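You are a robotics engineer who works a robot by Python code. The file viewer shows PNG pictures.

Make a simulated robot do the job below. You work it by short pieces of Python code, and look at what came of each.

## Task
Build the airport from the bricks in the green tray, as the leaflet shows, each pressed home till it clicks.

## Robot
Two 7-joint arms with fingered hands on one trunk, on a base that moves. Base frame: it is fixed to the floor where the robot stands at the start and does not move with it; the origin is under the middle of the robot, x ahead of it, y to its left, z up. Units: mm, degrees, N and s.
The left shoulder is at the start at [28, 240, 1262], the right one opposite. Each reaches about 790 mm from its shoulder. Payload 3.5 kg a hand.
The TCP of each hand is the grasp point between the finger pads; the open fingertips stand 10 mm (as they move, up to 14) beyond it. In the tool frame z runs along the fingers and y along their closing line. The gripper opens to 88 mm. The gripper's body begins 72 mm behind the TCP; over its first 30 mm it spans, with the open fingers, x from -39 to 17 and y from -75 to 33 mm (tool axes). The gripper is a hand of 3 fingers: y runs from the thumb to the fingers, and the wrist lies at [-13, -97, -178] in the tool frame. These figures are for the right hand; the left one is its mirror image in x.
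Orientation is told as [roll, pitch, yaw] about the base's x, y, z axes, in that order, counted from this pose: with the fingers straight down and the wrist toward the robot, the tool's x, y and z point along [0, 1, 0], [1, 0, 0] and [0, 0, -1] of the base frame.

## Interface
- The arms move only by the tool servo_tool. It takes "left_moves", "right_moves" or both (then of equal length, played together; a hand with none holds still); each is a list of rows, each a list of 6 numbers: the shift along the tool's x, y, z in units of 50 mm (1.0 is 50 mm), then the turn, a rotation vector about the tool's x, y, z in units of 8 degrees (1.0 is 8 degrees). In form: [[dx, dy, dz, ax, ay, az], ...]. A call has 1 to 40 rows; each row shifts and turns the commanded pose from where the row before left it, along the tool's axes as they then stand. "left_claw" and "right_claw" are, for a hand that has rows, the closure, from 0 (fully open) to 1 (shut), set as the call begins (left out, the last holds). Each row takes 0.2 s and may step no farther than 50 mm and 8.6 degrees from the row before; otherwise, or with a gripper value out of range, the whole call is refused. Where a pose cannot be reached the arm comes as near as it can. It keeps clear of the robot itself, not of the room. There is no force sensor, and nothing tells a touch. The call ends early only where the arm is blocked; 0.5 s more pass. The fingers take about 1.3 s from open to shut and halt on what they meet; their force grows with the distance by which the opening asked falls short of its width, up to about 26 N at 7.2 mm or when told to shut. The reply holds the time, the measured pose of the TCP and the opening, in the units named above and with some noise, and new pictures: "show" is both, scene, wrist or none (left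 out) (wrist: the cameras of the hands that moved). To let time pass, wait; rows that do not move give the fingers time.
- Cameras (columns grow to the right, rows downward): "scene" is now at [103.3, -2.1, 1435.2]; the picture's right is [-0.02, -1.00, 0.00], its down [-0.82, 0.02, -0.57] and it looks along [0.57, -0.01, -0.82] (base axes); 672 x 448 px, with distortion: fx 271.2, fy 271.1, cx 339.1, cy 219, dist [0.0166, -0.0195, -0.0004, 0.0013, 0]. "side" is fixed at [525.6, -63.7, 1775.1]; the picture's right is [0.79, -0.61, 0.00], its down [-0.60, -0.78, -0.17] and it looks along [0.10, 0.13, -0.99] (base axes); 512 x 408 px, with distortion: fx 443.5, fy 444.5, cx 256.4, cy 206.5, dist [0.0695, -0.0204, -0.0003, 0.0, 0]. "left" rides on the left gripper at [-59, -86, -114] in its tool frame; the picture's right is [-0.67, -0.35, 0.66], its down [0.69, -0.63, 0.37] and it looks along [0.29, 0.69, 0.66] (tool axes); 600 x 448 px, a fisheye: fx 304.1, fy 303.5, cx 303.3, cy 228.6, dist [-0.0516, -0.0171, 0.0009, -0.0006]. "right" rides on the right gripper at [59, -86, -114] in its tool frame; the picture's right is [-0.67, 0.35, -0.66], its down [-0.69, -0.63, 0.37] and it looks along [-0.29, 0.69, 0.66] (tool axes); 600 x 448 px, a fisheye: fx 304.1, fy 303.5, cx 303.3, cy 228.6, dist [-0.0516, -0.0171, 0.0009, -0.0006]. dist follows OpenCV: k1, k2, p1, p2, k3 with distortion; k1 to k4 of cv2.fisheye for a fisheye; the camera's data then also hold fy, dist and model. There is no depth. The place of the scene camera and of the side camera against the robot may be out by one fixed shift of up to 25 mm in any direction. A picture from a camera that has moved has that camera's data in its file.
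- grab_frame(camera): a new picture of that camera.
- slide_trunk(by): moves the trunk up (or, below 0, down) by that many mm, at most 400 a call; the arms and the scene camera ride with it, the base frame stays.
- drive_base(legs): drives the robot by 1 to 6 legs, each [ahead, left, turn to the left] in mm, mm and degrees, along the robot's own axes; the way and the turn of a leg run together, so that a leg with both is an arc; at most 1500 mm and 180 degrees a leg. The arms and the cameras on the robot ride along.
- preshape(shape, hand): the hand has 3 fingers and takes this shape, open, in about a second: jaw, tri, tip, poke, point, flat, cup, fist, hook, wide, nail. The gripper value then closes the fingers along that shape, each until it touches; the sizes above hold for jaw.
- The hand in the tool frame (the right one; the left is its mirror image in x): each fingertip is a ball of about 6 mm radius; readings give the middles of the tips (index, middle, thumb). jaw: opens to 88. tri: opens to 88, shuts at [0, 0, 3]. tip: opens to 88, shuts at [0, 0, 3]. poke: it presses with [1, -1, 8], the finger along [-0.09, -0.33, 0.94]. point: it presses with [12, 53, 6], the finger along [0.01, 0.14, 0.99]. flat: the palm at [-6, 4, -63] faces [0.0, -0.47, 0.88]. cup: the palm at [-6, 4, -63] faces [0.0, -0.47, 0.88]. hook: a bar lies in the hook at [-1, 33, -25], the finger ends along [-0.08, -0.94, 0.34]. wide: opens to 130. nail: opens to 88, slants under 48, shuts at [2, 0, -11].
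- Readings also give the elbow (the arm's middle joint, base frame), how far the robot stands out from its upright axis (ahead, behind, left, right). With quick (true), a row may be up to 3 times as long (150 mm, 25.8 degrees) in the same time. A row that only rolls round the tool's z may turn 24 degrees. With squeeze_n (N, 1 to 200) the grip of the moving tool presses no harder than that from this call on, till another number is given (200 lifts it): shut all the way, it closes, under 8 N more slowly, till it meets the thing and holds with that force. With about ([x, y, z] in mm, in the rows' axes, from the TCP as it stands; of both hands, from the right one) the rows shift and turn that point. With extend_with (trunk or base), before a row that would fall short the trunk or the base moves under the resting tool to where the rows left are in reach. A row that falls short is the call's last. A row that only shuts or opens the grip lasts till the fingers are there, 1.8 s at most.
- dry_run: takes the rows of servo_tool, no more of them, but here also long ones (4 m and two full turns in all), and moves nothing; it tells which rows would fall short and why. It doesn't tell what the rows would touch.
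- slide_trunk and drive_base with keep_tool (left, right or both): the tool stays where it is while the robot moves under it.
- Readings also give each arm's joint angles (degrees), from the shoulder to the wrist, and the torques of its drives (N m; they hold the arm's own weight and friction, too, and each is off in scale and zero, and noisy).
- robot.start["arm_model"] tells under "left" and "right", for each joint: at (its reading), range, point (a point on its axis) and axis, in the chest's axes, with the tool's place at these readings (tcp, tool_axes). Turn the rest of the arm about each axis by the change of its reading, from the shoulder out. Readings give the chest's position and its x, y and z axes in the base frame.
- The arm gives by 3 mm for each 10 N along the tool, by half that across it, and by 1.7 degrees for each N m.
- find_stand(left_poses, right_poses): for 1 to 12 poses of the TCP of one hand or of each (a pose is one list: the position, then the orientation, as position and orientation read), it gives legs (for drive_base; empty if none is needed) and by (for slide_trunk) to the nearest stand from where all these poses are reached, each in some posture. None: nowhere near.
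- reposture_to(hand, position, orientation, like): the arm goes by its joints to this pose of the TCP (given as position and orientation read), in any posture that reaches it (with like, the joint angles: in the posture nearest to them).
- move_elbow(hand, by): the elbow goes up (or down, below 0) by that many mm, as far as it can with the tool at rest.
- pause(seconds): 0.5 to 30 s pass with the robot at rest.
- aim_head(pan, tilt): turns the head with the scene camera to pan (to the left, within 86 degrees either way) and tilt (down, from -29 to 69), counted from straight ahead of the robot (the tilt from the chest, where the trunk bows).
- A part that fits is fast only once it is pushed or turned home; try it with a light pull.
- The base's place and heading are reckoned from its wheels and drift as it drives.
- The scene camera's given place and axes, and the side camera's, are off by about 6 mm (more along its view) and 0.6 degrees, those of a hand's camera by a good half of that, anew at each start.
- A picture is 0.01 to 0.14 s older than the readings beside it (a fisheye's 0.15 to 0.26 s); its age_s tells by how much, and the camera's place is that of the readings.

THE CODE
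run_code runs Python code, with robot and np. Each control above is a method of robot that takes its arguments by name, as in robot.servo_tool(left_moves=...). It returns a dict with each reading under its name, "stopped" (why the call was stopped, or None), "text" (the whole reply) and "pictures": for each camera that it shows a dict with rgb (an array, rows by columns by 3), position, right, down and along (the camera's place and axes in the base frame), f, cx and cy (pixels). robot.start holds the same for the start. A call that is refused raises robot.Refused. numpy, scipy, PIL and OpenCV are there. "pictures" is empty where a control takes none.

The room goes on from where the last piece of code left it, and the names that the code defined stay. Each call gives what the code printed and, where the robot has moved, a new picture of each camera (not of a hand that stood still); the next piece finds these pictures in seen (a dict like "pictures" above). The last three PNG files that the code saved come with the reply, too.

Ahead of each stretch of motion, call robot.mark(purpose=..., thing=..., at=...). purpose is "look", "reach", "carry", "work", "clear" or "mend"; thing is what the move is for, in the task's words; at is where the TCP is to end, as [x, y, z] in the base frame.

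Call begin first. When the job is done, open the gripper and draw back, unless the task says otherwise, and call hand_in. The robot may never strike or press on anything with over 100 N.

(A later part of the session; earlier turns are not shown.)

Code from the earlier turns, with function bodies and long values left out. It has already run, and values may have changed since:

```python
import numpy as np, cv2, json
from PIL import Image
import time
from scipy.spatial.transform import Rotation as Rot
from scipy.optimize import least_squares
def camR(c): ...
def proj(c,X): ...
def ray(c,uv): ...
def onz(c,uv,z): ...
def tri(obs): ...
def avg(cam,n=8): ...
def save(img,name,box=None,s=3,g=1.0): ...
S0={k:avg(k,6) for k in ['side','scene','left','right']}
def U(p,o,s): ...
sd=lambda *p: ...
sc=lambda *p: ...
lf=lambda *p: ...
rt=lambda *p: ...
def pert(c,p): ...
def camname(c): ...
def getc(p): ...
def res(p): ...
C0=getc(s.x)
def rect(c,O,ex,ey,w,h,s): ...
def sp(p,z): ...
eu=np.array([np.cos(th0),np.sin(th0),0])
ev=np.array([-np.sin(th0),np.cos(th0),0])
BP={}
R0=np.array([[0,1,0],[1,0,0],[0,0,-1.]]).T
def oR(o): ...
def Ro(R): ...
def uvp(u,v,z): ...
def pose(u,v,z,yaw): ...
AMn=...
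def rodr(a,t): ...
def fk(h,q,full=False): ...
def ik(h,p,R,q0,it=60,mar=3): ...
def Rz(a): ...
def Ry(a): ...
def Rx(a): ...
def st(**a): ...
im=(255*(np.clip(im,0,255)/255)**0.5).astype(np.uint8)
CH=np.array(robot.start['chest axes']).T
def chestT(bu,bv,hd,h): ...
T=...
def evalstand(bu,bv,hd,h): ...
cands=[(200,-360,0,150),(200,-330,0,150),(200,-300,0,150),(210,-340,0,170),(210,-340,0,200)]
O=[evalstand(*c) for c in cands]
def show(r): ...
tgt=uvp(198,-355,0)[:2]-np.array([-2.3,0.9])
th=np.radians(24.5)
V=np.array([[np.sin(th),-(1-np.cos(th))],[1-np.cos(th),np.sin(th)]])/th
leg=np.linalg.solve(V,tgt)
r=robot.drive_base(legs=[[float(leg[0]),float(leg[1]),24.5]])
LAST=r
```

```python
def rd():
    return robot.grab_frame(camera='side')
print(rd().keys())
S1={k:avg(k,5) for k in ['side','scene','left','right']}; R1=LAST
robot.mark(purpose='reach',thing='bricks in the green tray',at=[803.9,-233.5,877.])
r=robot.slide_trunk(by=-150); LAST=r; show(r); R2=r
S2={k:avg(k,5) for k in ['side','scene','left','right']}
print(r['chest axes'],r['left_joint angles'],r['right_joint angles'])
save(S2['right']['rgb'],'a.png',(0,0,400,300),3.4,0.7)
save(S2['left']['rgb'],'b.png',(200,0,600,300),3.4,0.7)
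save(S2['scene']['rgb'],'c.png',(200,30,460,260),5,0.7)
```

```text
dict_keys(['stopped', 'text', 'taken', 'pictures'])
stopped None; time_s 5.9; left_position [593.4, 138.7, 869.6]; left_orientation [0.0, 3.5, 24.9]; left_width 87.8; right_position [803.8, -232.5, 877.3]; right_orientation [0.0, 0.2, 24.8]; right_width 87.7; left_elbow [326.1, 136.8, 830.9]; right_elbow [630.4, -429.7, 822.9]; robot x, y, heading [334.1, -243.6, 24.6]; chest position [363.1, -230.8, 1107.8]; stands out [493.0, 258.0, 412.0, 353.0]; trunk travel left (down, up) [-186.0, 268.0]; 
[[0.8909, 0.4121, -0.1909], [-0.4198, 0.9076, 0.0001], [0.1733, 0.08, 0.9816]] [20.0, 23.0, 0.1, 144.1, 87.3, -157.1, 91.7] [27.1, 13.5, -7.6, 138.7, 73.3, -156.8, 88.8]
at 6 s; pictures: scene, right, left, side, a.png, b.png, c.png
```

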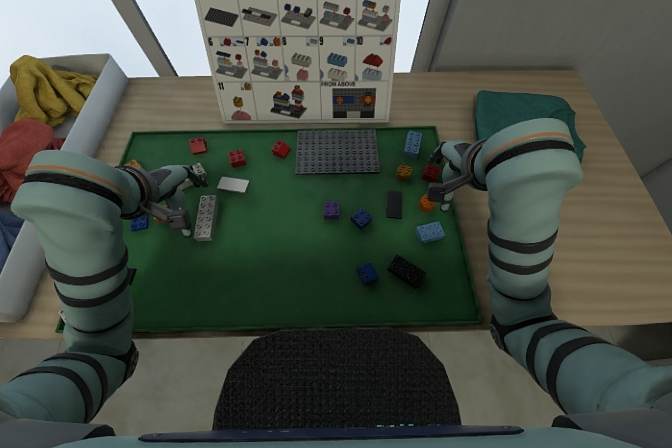

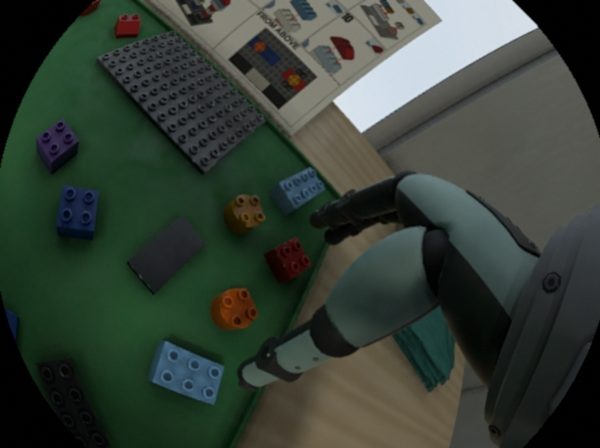

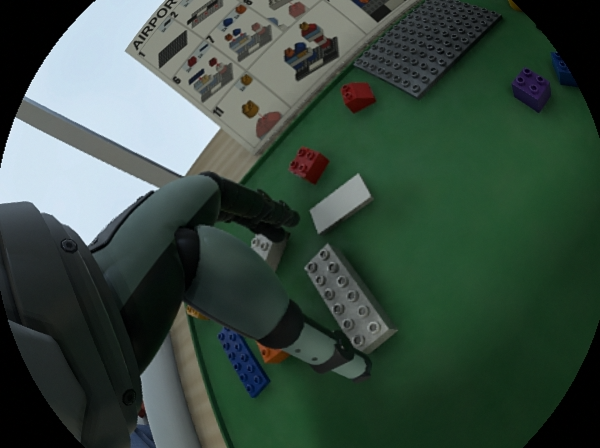

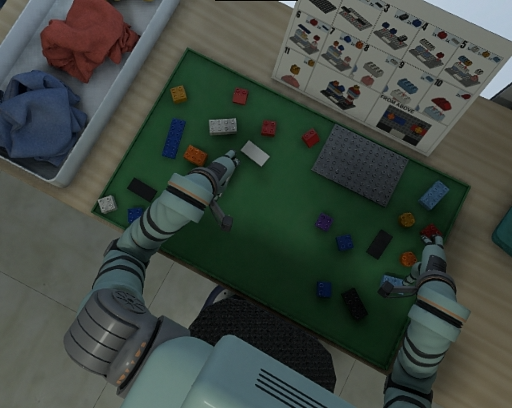

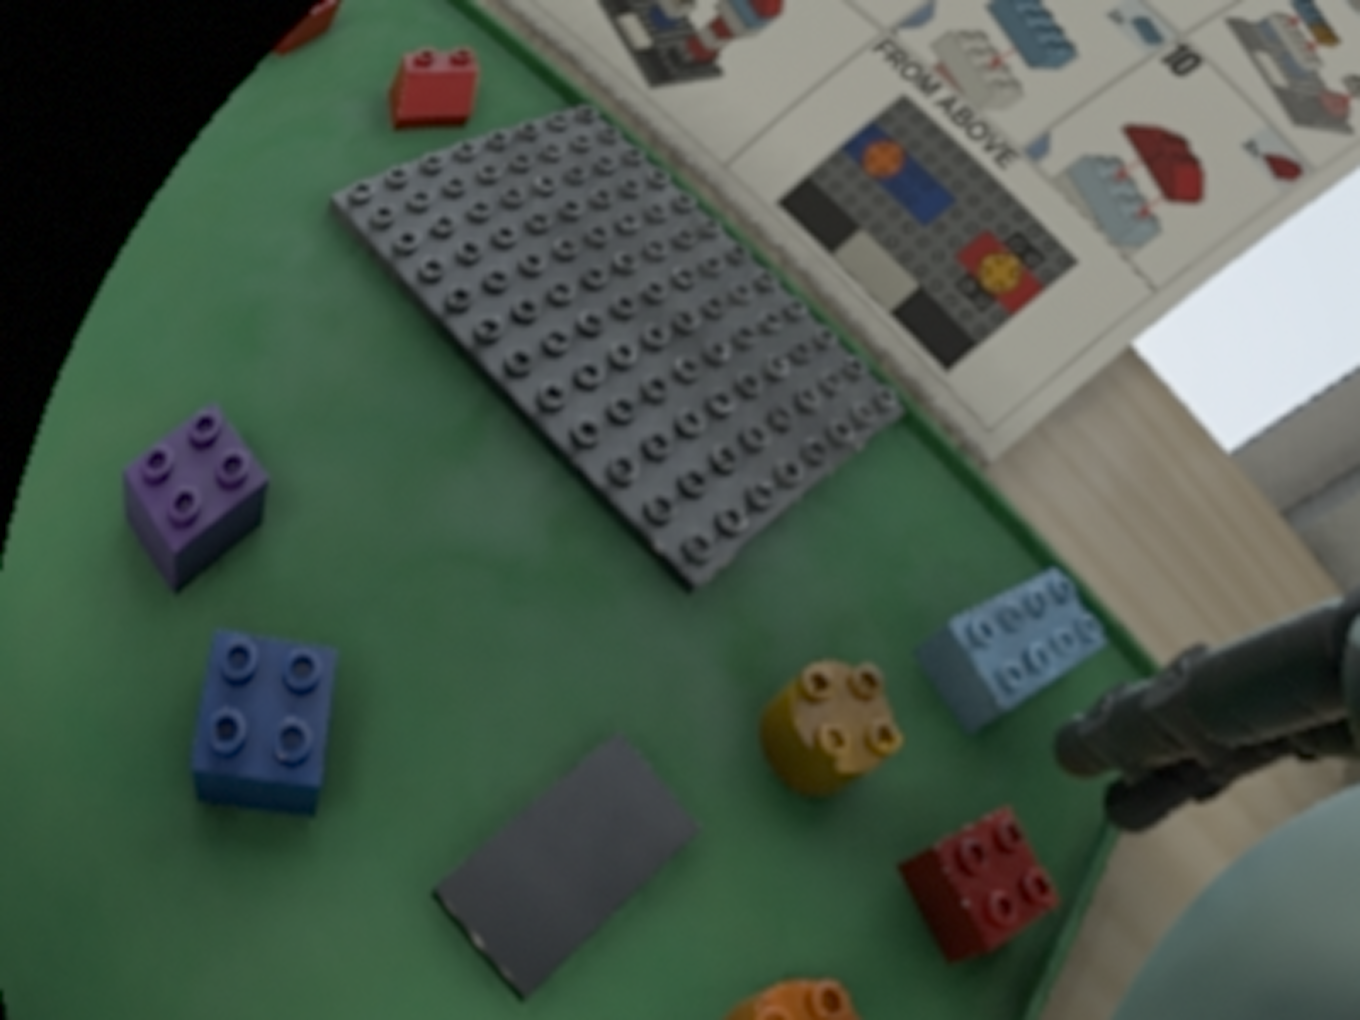

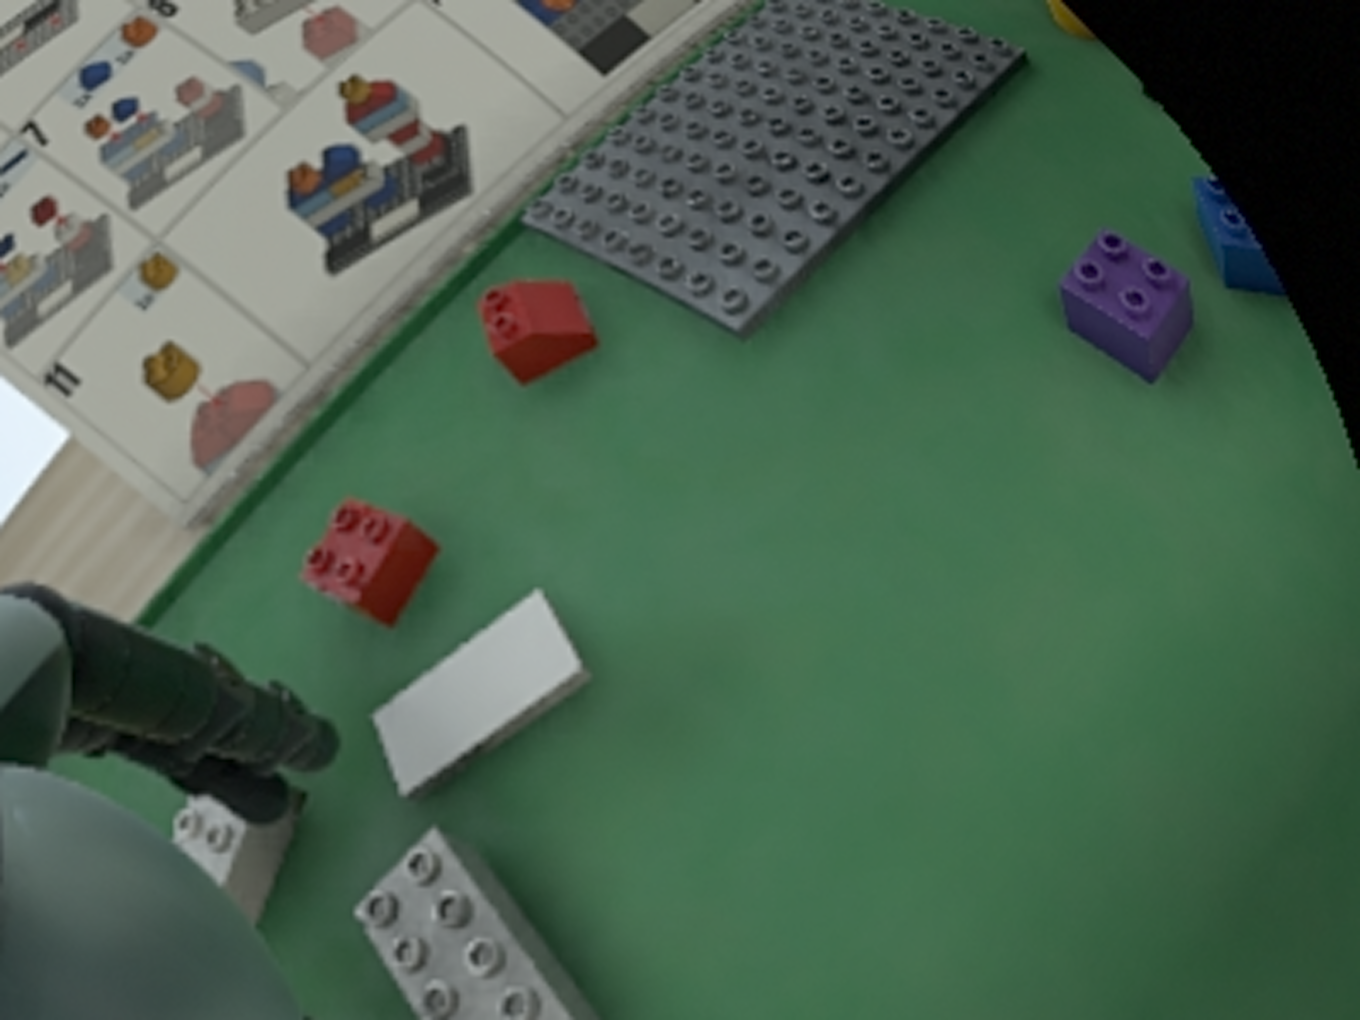

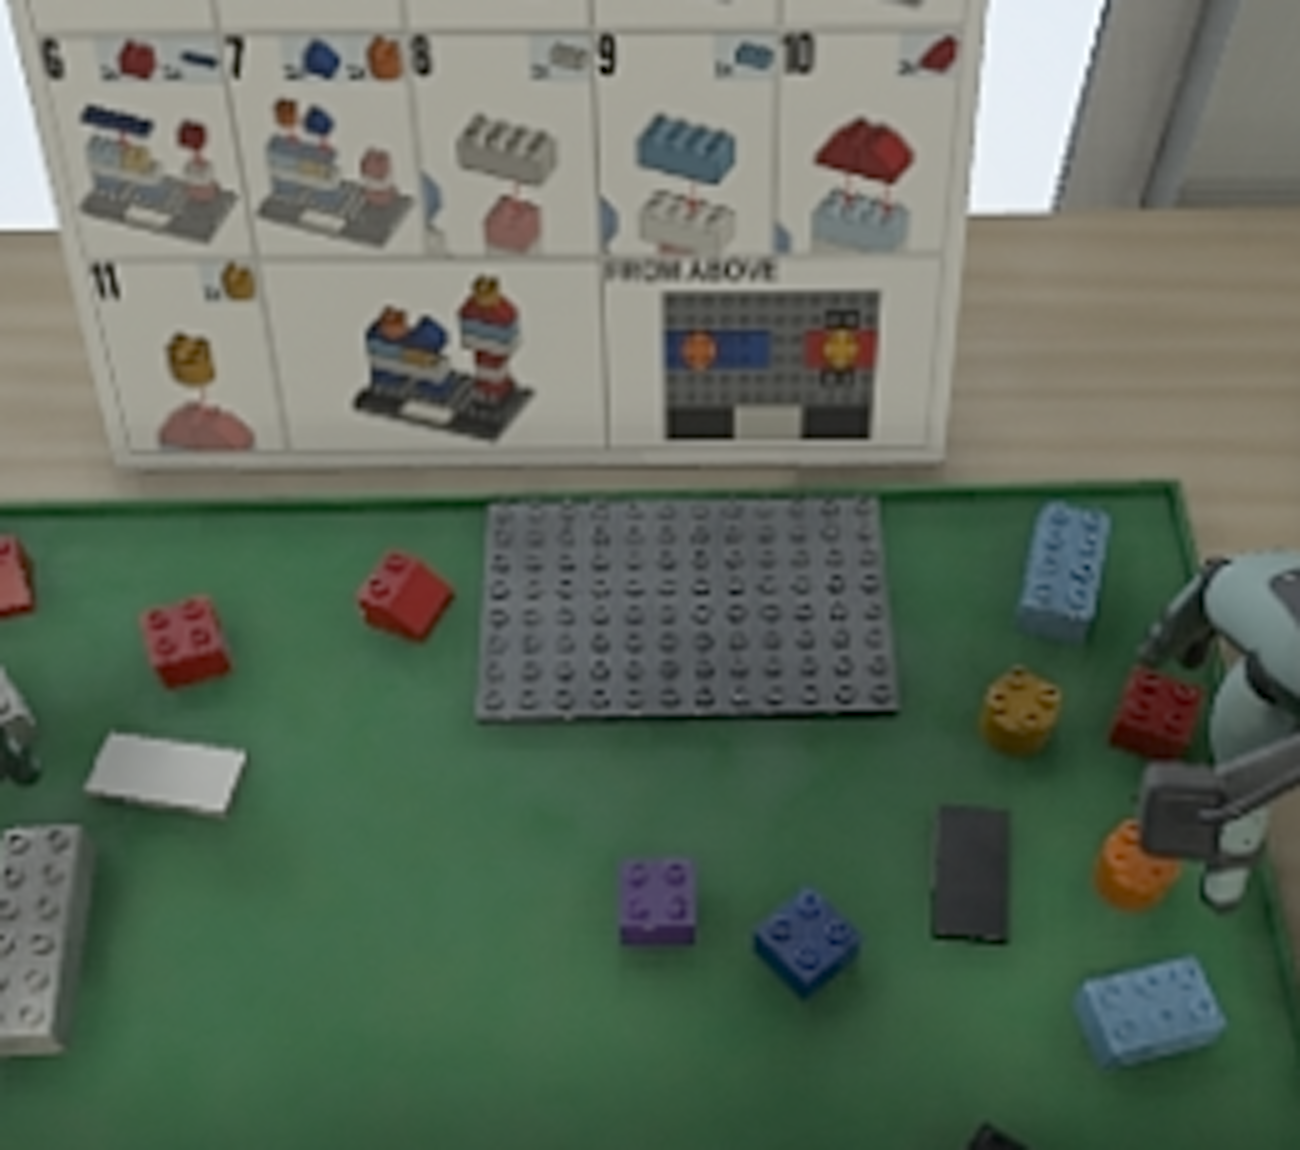

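```python
np.set_printoptions(precision=2,suppress=True,linewidth=170)
for h in ['left','right']:
    for i in range(4):
        c=robot.grab_frame(camera=h)['pictures'][h]; print(h,c['position'],c['along']*100,c['right']*100,c['age_s'])
    for S,R in ((S0,robot.start),(S1,R1),(S2,R2)):
        Rt=oR(R[h+'_orientation']); print('   mount',Rt.T@(S[h]['position']-R[h+'_position']),(camR(S[h])@Rt).ravel()*100)
print(R2['text'])
save(S2['right']['rgb'],'a.png',(30,100,330,420),4,0.6)
save(S2['left']['rgb'],'b.png',(270,60,430,360),4.5,0.7)
```

```text
left [548.7  51.  987.7] [ 47.28  53.46 -70.05] [ -6.84 -77.03 -63.4 ] 0.232
left [548.7  51.  987.7] [ 47.28  53.46 -70.05] [ -6.84 -77.03 -63.4 ] 0.232
left [548.7  51.  987.7] [ 47.28  53.46 -70.05] [ -6.84 -77.03 -63.4 ] 0.232
left [548.7  51.  987.7] [ 47.28  53.46 -70.05] [ -6.84 -77.03 -63.4 ] 0.232
   mount [ -57.2   -83.4  -113.15] [-66.94 -35.02  65.52  68.59 -63.02  36.39  28.55  69.3   66.2 ]
   mount [ -59.3   -84.66 -113.5 ] [-66.91 -34.79  65.67  68.55 -63.01  36.48  28.69  69.43  66.01]
   mount [ -60.73  -84.54 -113.15] [-66.99 -34.69  65.64  68.52 -62.92  36.67  28.58  69.55  65.93]
right [ 701.2 -213.6  992.9] [ 74.82   2.95 -66.28] [ 59.88 -46.02  65.55] 0.169
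right [ 701.2 -213.6  992.9] [ 74.82   2.95 -66.28] [ 59.88 -46.02  65.55] 0.169
right [ 701.2 -213.6  992.9] [ 74.82   2.95 -66.28] [ 59.88 -46.02  65.55] 0.169
right [ 701.2 -213.6  992.9] [ 74.82   2.95 -66.28] [ 59.88 -46.02  65.55] 0.169
   mount [  61.3  -85.6 -114.6] [-66.96  34.91 -65.56 -68.52 -63.1   36.39 -28.66  69.28  66.17]
   mount [  60.1   -85.85 -114.65] [-67.03  34.74 -65.58 -68.54 -62.87  36.75 -28.46  69.57  65.95]
   mount [  60.19  -85.61 -115.3 ] [-66.89  34.83 -65.67 -68.57 -63.02  36.42 -28.7   69.39  66.04]
time_s: 5.9
left_position: [593.4, 138.7, 869.6]
left_orientation: [0.0, 3.5, 24.9]
left_width: 87.8
left_shape: jaw
left_fingertips: [[-5.4, 48.5, 2.8], [8.9, 49.2, 3.5], [0.5, -50.0, 1.4]]
left_joint angles: [20.0, 23.0, 0.1, 144.1, 87.3, -157.1, 91.7]
left_joint torques: [5.54, 3.88, 1.19, 4.65, -0.23, 0.16, -0.06]
left_elbow: [326.1, 136.8, 830.9]
right_position: [803.8, -232.5, 877.3]
right_orientation: [0.0, 0.2, 24.8]
right_width: 87.7
right_shape: jaw
right_fingertips: [[5.6, 48.9, 1.8], [-8.7, 49.9, 3.7], [0.2, -49.4, 1.1]]
right_joint angles: [27.1, 13.5, -7.6, 138.7, 73.3, -156.8, 88.8]
right_joint torques: [6.59, -1.28, -0.7, 3.36, 0.02, -0.05, -0.02]
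right_elbow: [630.4, -429.7, 822.9]
trunk travel left (down, up): [-186.0, 268.0]
robot x, y, heading: [334.1, -243.6, 24.6]
stands out: [493.0, 258.0, 412.0, 353.0]
chest position: [363.1, -230.8, 1107.8]
chest axes: [[0.8909, 0.4121, -0.1909], [-0.4198, 0.9076, 0.0001], [0.1733, 0.08, 0.9816]]
head pan, tilt: [-1.2, 53.2]
at 6 s; pictures: a.png, b.png
```

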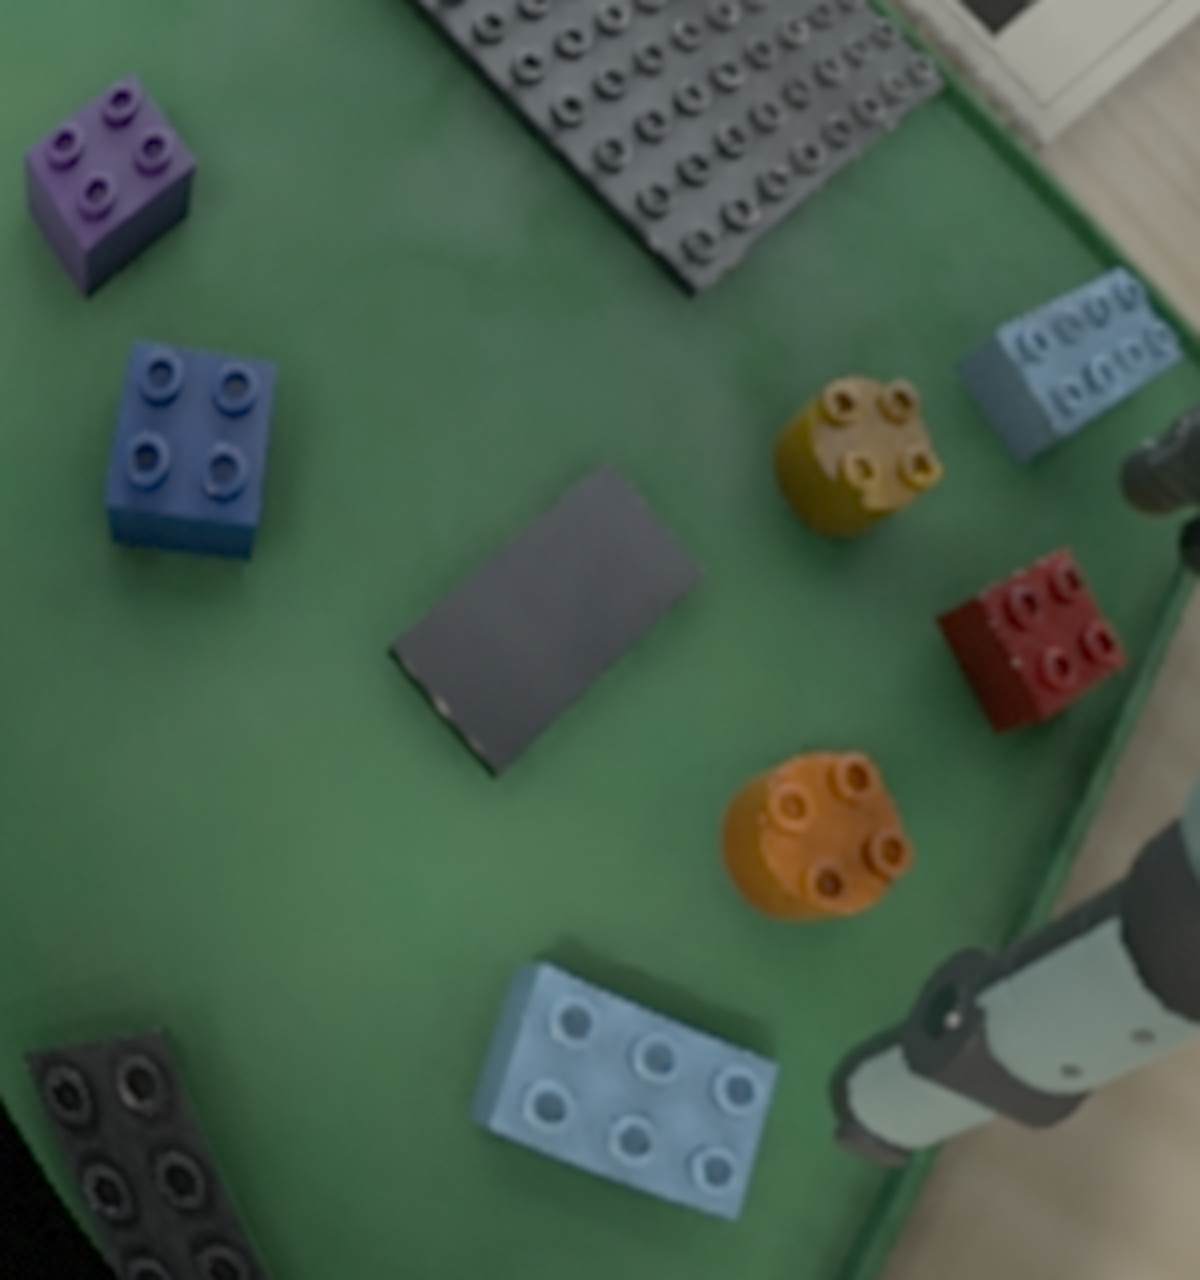

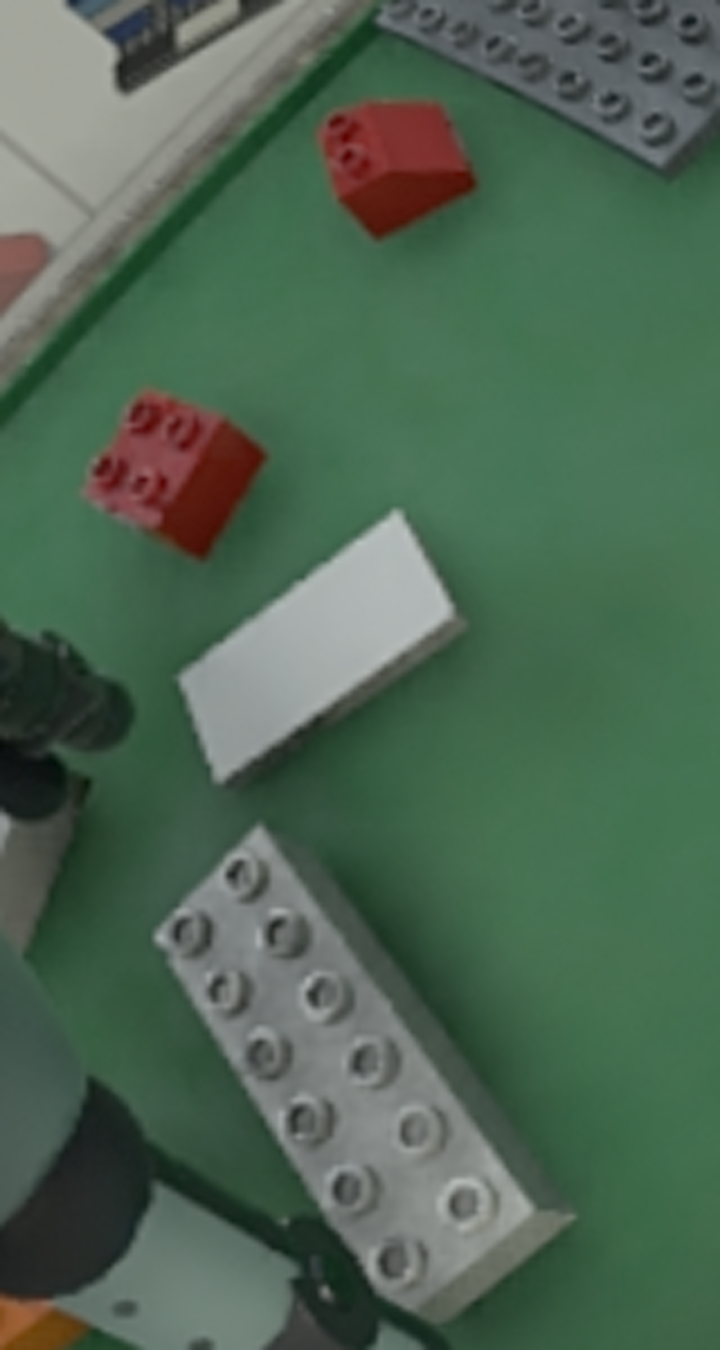

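```python
import scipy.sparse as sps, scipy.sparse.linalg as spl, os
print(os.cpu_count())
G=dict(p=16.0,gap=0.1,sr=4.8,sh=3.6,hr=3.1,hb=19.2,hp=6.4,lip=3.4)
def mkT(p,R=None):
    T=np.eye(4); T[:3,3]=p
    if R is not None: T[:3,:3]=R
    return T
def inv(T):
    o=np.eye(4); o[:3,:3]=T[:3,:3].T; o[:3,3]=-T[:3,:3].T@T[:3,3]; return o
def dT(x): return mkT(x[:3],Rot.from_rotvec(np.radians(x[3:6])).as_matrix())
def logT(T): return np.r_[T[:3,3],np.degrees(Rot.from_matrix(T[:3,:3]).as_rotvec())]
def ap(T,X): return np.asarray(X)@T[:3,:3].T+T[:3,3]
def camT(c): return mkT(c['position'],camR(c).T)
def withT(c,T):
    c=dict(c); c['position']=T[:3,3].copy(); c['right'],c['down'],c['along']=T[:3,:3].T; return c
def model(kind,nx,ny,g=None):
    g=g or G; p=g['p']; h=g['hp'] if kind in('plate','tile') else g['hb']
    xs=(np.arange(nx+1)-nx/2)*p; ys=(np.arange(ny+1)-ny/2)*p
    xs[0]+=g['gap'];xs[-1]-=g['gap'];ys[0]+=g['gap'];ys[-1]-=g['gap']
    Q=[];N=[]
    def add(v,n): Q.append(v);N.append(n)
    st=[((i-(nx-1)/2)*p,(j-(ny-1)/2)*p,h) for i in range(nx) for j in range(ny)]
    if kind=='round':
        r=xs[-1]; a=np.linspace(0,2*np.pi,25)
        for i in range(24):
            A,B=r*np.array([np.cos(a[i]),np.sin(a[i])]),r*np.array([np.cos(a[i+1]),np.sin(a[i+1])])
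            add([[*A,0],[*B,0],[*B,h],[*A,h]],[*((A+B)/np.linalg.norm(A+B)),0]); add([[0,0,h],[*A,h],[*B,h],[*B,h]],[0,0,1])
        lab=np.array([[2*(i//2),2*(i//6)*2+1] for i in range(24)]).ravel()
    else:
        zt=lambda y: h if (kind!='slope' or y>=-1e-6) else g['lip']
        for i in range(nx):
            for j in range(ny):
                a,b=zt(ys[j]),zt(ys[j+1]); n=np.array([0,-(b-a),ys[j+1]-ys[j]]); 
                add([[xs[i],ys[j],a],[xs[i+1],ys[j],a],[xs[i+1],ys[j+1],b],[xs[i],ys[j+1],b]],n/np.linalg.norm(n))
        for y,s_ in((ys[0],-1),(ys[-1],1)):
            for i in range(nx): add([[xs[i],y,0],[xs[i+1],y,0],[xs[i+1],y,zt(y)],[xs[i],y,zt(y)]],[0,s_,0])
        for x,s_ in((xs[0],-1),(xs[-1],1)):
            for j in range(ny): add([[x,ys[j],0],[x,ys[j+1],0],[x,ys[j+1],zt(ys[j+1])],[x,ys[j],zt(ys[j])]],[s_,0,0])
        lab=np.arange(len(Q))
        if kind=='slope': st=[s_ for s_ in st if s_[1]>0]
        if kind=='tile': st=[]
    return dict(kind=kind,nx=nx,ny=ny,h=h,Q=np.array(Q,float),N=np.array(N,float),lab=lab,st=np.array(st,float).reshape(-1,3),g=dict(g),nl=int(lab.max())+1+9*len(st))
NA=18; ang=np.arange(NA)*2*np.pi/NA; circ=np.c_[np.cos(ang),np.sin(ang),0*ang]; cmid=np.c_[np.cos(ang+np.pi/NA),np.sin(ang+np.pi/NA),0*ang]
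def render(c,objs,box,SS=4,bg=10):
    x0,y0,x1,y1=box; W,H=x1-x0,y1-y0
    nbx=(W+bg-1)//bg; nby=(H+bg-1)//bg
    L=((np.arange(H*SS)//(bg*SS))[:,None]*nbx+(np.arange(W*SS)//(bg*SS))[None,:]).astype(np.float32)
    off=nbx*nby; offs=[off]
    def px(X):
        sh=X.shape[:-1]; return np.round((((proj(c,X.reshape(-1,3))-[x0,y0]+.5)*SS-.5)*16)).astype(np.int32).reshape(*sh,2)
    def inside(P): return (P[...,0].max(-1)>0)&(P[...,0].min(-1)<W*SS*16)&(P[...,1].max(-1)>0)&(P[...,1].min(-1)<H*SS*16)
    for m,T in objs:
        cp=ap(inv(T),c['position']); g=m['g']
        P=px(ap(T,m['Q'])); vis=(np.einsum('ij,ij->i',cp-m['Q'][:,0],m['N'])>0)&inside(P)
        for i in np.nonzero(vis)[0]: cv2.fillConvexPoly(L,P[i],float(off+m['lab'][i]),8,4)
        o2=off+int(m['lab'].max())+1; st=m['st']
        if len(st):
            up=np.array([0,0,g['sh']])
            B=px(ap(T,st[:,None]+circ*g['sr'])); Tp=px(ap(T,st[:,None]+up+circ*g['sr'])); Hi=px(ap(T,st[:,None]+up+circ*g['hr'])); Hb=px(ap(T,st[:,None]+circ*g['hr']))
            ins=inside(Tp)|inside(B)
            for k in np.argsort(-np.linalg.norm(st-cp,axis=1)):
                if not ins[k]: continue
                b=o2+9*k; v=np.nonzero(cmid@(cp-st[k])>g['sr'])[0]
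                for i in v:
                    j=(i+1)%NA; cv2.fillConvexPoly(L,np.array([B[k,i],B[k,j],Tp[k,j],Tp[k,i]]),float(b+i//3),8,4)
                cv2.fillConvexPoly(L,Tp[k],float(b+6),8,4); cv2.fillConvexPoly(L,Hi[k],float(b+7),8,4)
                a,I=cv2.intersectConvexConvex(Hi[k].astype(np.float32),Hb[k].astype(np.float32))
                if a>0 and I is not None and len(I)>2: cv2.fillConvexPoly(L,np.round(I.reshape(-1,2)).astype(np.int32),float(b+8),8,4)
        off+=m['nl']; offs.append(off)
    return L.astype(np.int32),offs
def bbox(c,objs,pad=6):
    P=np.vstack([proj(c,np.vstack([ap(T,m['Q'].reshape(-1,3)),ap(T,m['Q'].reshape(-1,3)+[0,0,4])])) for m,T in objs])
    H,W=c['rgb'].shape[:2]
    return [int(max(0,P[:,0].min()-pad)),int(max(0,P[:,1].min()-pad)),int(min(W,P[:,0].max()+pad)),int(min(H,P[:,1].max()+pad))]
def gmat(n,s):
    k=np.arange(-int(3*s+1),int(3*s+1)+1); w=np.exp(-k**2/2/s/s)
    M=sps.diags(list(w),list(k),shape=(n,n)).tocsr(); return sps.diags(1/np.array(M.sum(1)).ravel())@M
def pfit(fn,x0,steps,box,img,mask=None,sig=0.8,extra=(1.5,0.8,0,0,0),prior=None,SS=4,only=None,verbose=False,bg=10):
    """fn(x)->(cam,objs). photometric fit, free colour per face."""
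    x=np.array(x0,float); W,H=box[2]-box[0],box[3]-box[1]
    I0=np.sqrt(np.clip(np.array(img[box[1]:box[3],box[0]:box[2]],np.float32),0,None)+4)*16
    pix=((np.arange(H*SS)//SS)[:,None]*W+(np.arange(W*SS)//SS)[None,:]).ravel()
    m0=np.ones((H,W)) if mask is None else mask[box[1]:box[3],box[0]:box[2]].astype(float)
    Gc={}
    for it,ex in enumerate(extra):
        s_=np.hypot(sig,ex)
        if ex not in Gc: Gc[ex]=(sps.kron(gmat(H,s_),gmat(W,s_)).tocsr(),(I0 if ex==0 else cv2.GaussianBlur(I0,(0,0),ex)).reshape(-1,3))
        GM,I=Gc[ex]
        L,offs=render(*fn(x),box,SS,bg); nl=offs[-1]
        C=sps.csr_matrix((np.full(pix.size,1/SS**2),(pix,L.ravel())),shape=(W*H,nl)); A=GM@C
        sel=np.zeros(nl); 
        for o in (only if only is not None else range(len(offs)-1)): sel[offs[o]:offs[o+1]]=1
        near=cv2.dilate(((C@sel).reshape(H,W)>0).astype(np.uint8),np.ones((3,3),np.uint8),iterations=int(3+2*ex))
        w0=(m0*near).ravel(); w=w0.copy()
        mean=(A.T@(I*(w0[:,None]+1e-3)))/((A.T@(w0+1e-3))[:,None]+1e-9); lam=0.03
        for k in range(2):
            Aw=sps.diags(w)@A; lu=spl.splu((A.T@Aw+lam*sps.eye(nl)).tocsc())
            col=lu.solve(Aw.T@I+lam*mean); r=I-A@col
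            e=np.linalg.norm(r,axis=1); sc_=max(np.percentile(e[w0>0],80),2.0)
            if k==0: w=w0/(1+(e/(2*sc_))**2)
        colf=col.astype(np.float32)
        def syn(xx):
            LL,_=render(*fn(xx),box,SS,bg); return cv2.resize(colf[LL],(W,H),interpolation=cv2.INTER_AREA).reshape(-1,3)
        J=[]
        for i,sx in enumerate(steps):
            d=np.zeros(len(x)); d[i]=sx
            j=GM@((syn(x+d)-syn(x-d))/(2*sx)); j=j-A@lu.solve(Aw.T@j); J.append(j.ravel())
        J=np.array(J).T; ww=np.repeat(w,3); var=(ww*r.ravel()**2).sum()/ww.sum()*25
        Hs=J.T@(J*ww[:,None])/var; b=J.T@(ww*r.ravel())/var; Hp=Hs.copy()
        if prior is not None:
            Pi=np.diag(1/np.array(prior[1],float)**2); Hp=Hs+Pi; b=b+Pi@(np.array(prior[0])-x)
        dx=np.linalg.solve(Hp+1e-6*np.eye(len(x)),b); x=x+dx*(1.2 if it<len(extra)-1 else 1)
        if verbose: print('  ',ex,x,round(np.sqrt(var/25),2))
    return dict(x=x,H=Hs,sd=np.sqrt(np.diag(np.linalg.inv(Hp+1e-6*np.eye(len(x))))),rms=np.sqrt(var/25),syn=((A@col).reshape(H,W,3)/16)**2-4,last=dx,w=w.reshape(H,W))
def overlay(c,objs,box,s=5,g=0.65,col=(255,255,0),mask=None,alpha=0.55):
    L,offs=render(c,objs,box,s); M=np.arange(offs[-1]); M[:offs[0]]=0
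    for (m,T),o in zip(objs,offs):
        nb=int(m['lab'].max())+1; key={}
        for l,n in zip(m['lab'],m['N']):
            k=tuple(np.round(n,2)) if m['kind']!='round' else n[2]>0.5
            M[o+l]=key.setdefault(k,o+l)
        for k in range(len(m['st'])):
            b=o+nb+9*k; M[b:b+6]=b; M[b+8]=b+7
    L=M[L]; E=np.zeros(L.shape,bool); E[:-1]|=L[:-1]!=L[1:]; E[:,:-1]|=L[:,:-1]!=L[:,1:]
    im=cv2.resize(np.array(c['rgb'][box[1]:box[3],box[0]:box[2]],np.float32),None,fx=s,fy=s,interpolation=cv2.INTER_CUBIC)
    im=255*(np.clip(im,0,255)/255)**g
    if mask is not None:
        mm=cv2.resize(mask[box[1]:box[3],box[0]:box[2]].astype(np.uint8),None,fx=s,fy=s,interpolation=cv2.INTER_NEAREST)>0
        im[~mm]=im[~mm]*0.8+np.array([40,0,40]); 
    im[E]=im[E]*(1-alpha)+alpha*np.array(col); return np.clip(im,0,255).astype(np.uint8)
def sv(im,n): Image.fromarray(im).save(n)
MP=model('plate',8,12)
def pnp(c,T0,Xl,uv):
    s=least_squares(lambda x:(proj(c,ap(T0@dT(x),Xl))-uv).ravel(),np.zeros(6)); return T0@dT(s.x),s.fun
Tpl0=mkT(uvp(793,-365.5,769),Rz(24.9))
crn=np.array([[-63.9,95.9,6.4],[-63.9,-95.9,6.4],[63.9,-95.9,6.4],[63.9,95.9,6.4]])
c=S2['right']; T1,f=pnp(c,Tpl0,crn,np.array([U(p,(0,0),3.4) for p in [(330,196),(693,582),(906,406),(592,101)]])); print(logT(T1),f)
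t=time.time(); box=bbox(c,[(MP,T1)])
o=pfit(lambda x:(c,[(MP,T1@dT(x))]),np.zeros(6),[.3,.3,.3,.3,.3,.2],box,c['rgb'],verbose=True); print(time.time()-t,o['sd'])
T2=T1@dT(o['x']); print(logT(T2))
sv(overlay(c,[(MP,T2)],box,7),'a.png'); save(o['syn'],'b.png',None,7,0.65); save(c['rgb'],'c.png',box,7,0.65)
```

```text
2
[878.34  -1.82 769.93   0.    -1.74  24.57] [ 0.64 -0.22 -0.24  0.32  0.35 -0.24 -0.72  0.1 ]
   1.5 [-0.68 -0.5  -0.3   0.65  0.79  0.84] 2.74
   0.8 [-1.15 -0.75  0.06  0.6   1.11  0.79] 3.2
   0 [-1.38 -0.83  0.26  0.51  1.29  0.72] 4.56
   0 [-1.6  -0.92  0.46  0.45  1.36  0.68] 4.44
   0 [-1.71 -0.97  0.55  0.4   1.4   0.63] 4.41
5.140899658203125 [0.07 0.05 0.07 0.04 0.03 0.03]
[877.18  -3.41 770.43   0.09  -0.28  25.21]
at 6 s; pictures: a.png, b.png, c.png
```

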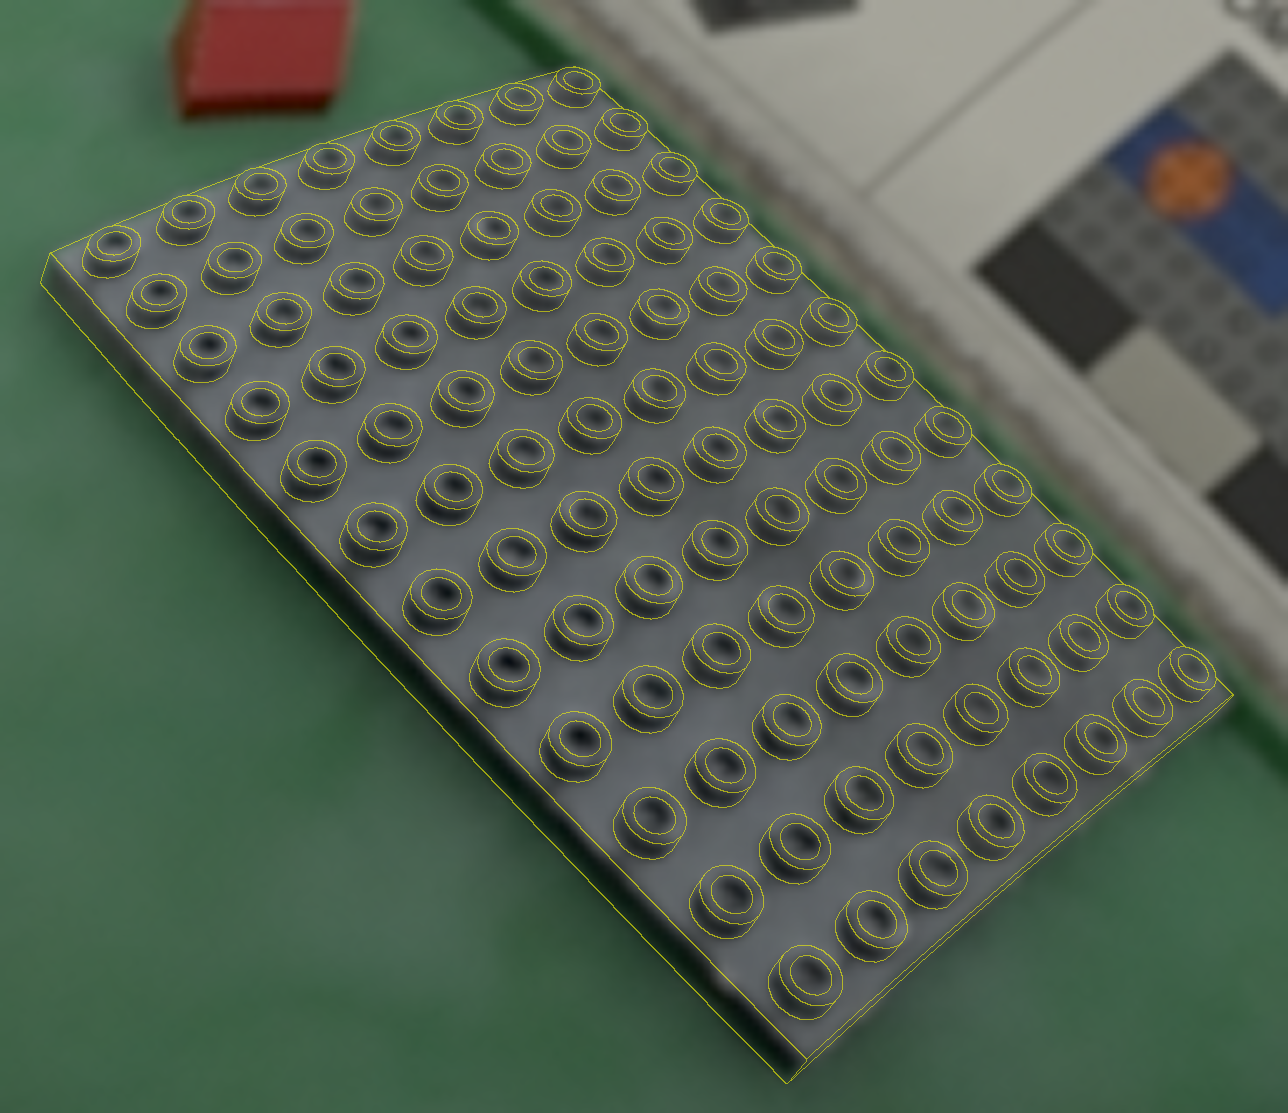

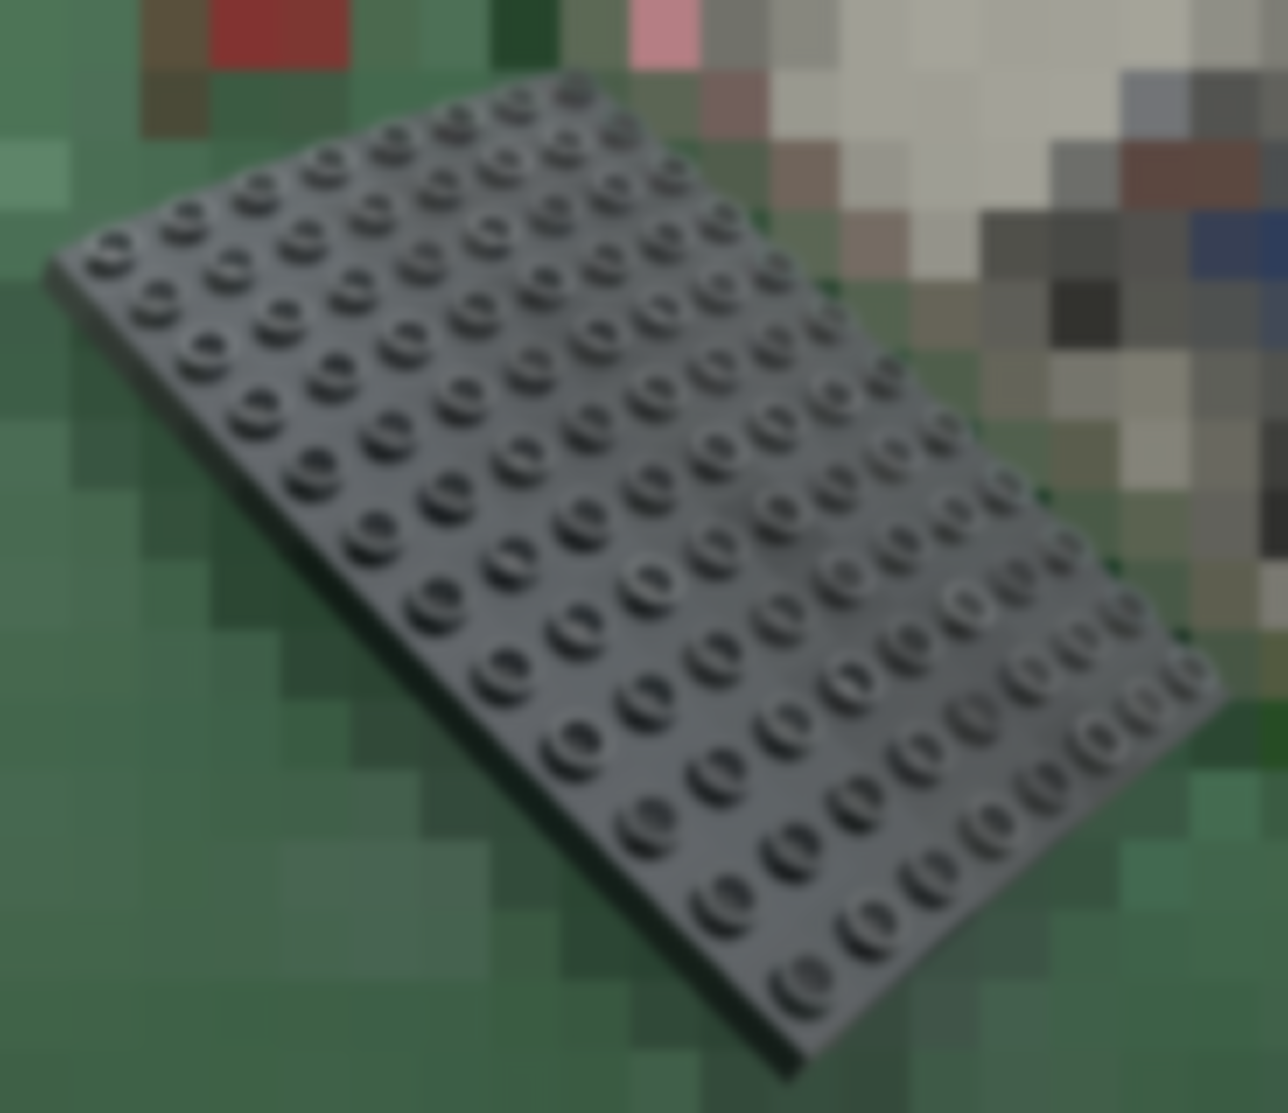

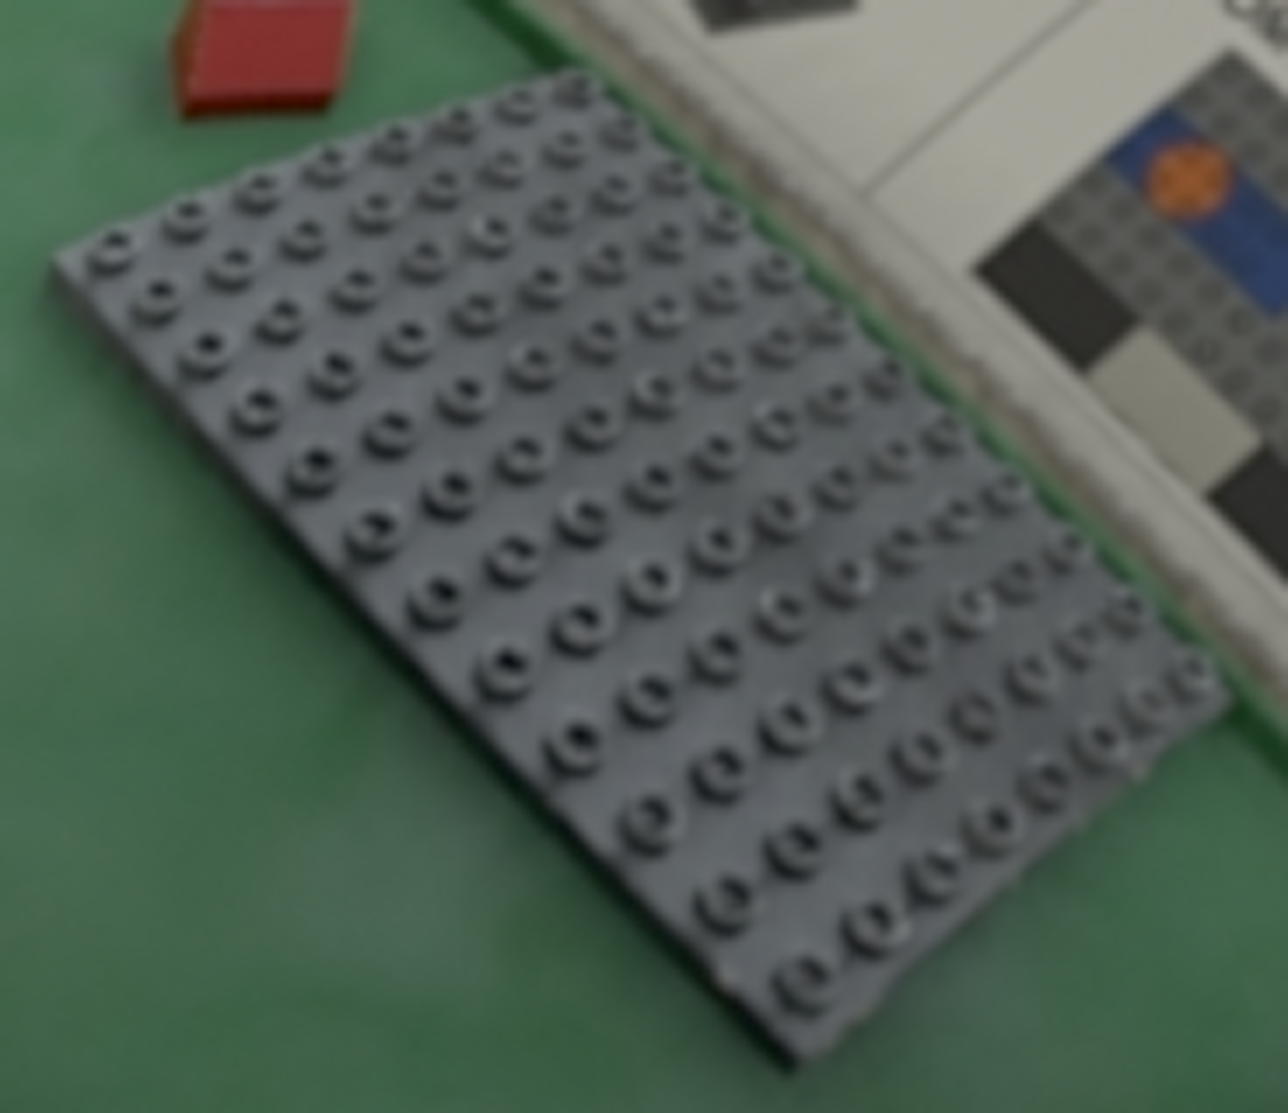

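```python
SIG={'left':0.75,'right':1.05,'scene':0.7,'side':0.7}
def rayframe(c,T,m):
    o=ap(T,[0,0,m['h']*0.7]); z=o-c['position']; d=np.linalg.norm(z); z/=d
    x=np.cross([0,0,1.],z); x/=np.linalg.norm(x); return mkT(o,np.c_[x,np.cross(z,x),z]),d
def fit6(c,m,T,sig,others=(),mask=None,extra=(1.5,0.7,0,0,0),verbose=False,box=None,SS=4,before=None):
    F,d=rayframe(c,T,m); Fi=inv(F); px=d/c['f']; L=8*max(m['nx'],m['ny'])
    box=box or bbox(c,[(m,T)],9); a=np.degrees(px*0.6/L)
    pre=list(others)
    o=pfit(lambda x:(c,pre+[(m,F@dT(x)@Fi@T)]),np.zeros(6),[px*.5,px*.5,min(px*.6*d/L,6),a*1.5,a*1.5,a],box,c['rgb'],mask,sig,extra,only=[len(pre)],verbose=verbose,SS=SS,prior=(np.zeros(6),[20,20,20,10,10,10]))
    o['T']=F@dT(o['x'])@Fi@T; o['F']=F; o['box']=box; return o
def flatT(x,z): return mkT([x[0],x[1],z],Rz(x[2]))
def fit3(c,m,T,sig,others=(),mask=None,extra=(3,2,1.2,0.6,0,0),verbose=False,pad=12):
    px=np.linalg.norm(T[:3,3]-c['position'])/c['f']; L=8*max(m['nx'],m['ny']); box=bbox(c,[(m,T)],pad); pre=list(others)
    f=lambda x:T@dT([x[0],x[1],0,0,0,x[2]])
    o=pfit(lambda x:(c,pre+[(m,f(x))]),np.zeros(3),[px*.6,px*.6,np.degrees(px*.7/L)],box,c['rgb'],mask,sig,extra,only=[len(pre)],verbose=verbose,bg=14,prior=(np.zeros(3),[20,20,30]))
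    o['T']=f(o['x']); o['box']=box; return o
KIND={'yel22':('brick',2,2),'slopeA':('slope',2,2),'blueplate':('plate',2,6),'w24':('brick',2,4),'redA':('brick',2,2),'slopeB':('slope',2,2),'or23':('brick',2,3),'wtile':('tile',2,4),'w26':('brick',2,6),'btileL':('tile',2,4),'w22':('brick',2,2),'blueL':('brick',2,2),'purple':('brick',2,2),'blueR':('brick',2,2),'btileR':('tile',2,4),'bslope':('slope',2,2),'black24':('brick',4,2),'lb23':('brick',2,3),'redB':('brick',2,2),'lb24':('brick',2,4),'yround':('round',2,2),'oround':('round',2,2)}
YAW={'yel22':-48,'slopeA':-70,'blueplate':-77,'w24':32,'redA':23,'slopeB':-21,'or23':2,'wtile':-10,'w26':-89,'btileL':-3,'w22':-38,'blueL':-56,'purple':0,'blueR':36,'btileR':82,'bslope':28,'black24':53,'lb23':19,'redB':-23,'lb24':73,'yround':-20,'oround':30}
MD={k:model(*v) for k,v in KIND.items()}
TB={k:mkT([*BP[k][0][:2],770],Rz(24.6+YAW[k])) for k in KIND}
sv(overlay(S2['right'],[(MD[k],TB[k]) for k in ['purple','blueR','btileR','lb23','redB','lb24','yround','oround','slopeB','black24']],[0,0,360,448],3),'a.png')
sv(overlay(S2['left'],[(MD[k],TB[k]) for k in ['purple','slopeB','redA','wtile','w26','blueplate','w24']],[200,50,570,420],3),'b.png')
```

```text
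at 6 s; pictures: a.png, b.png
```

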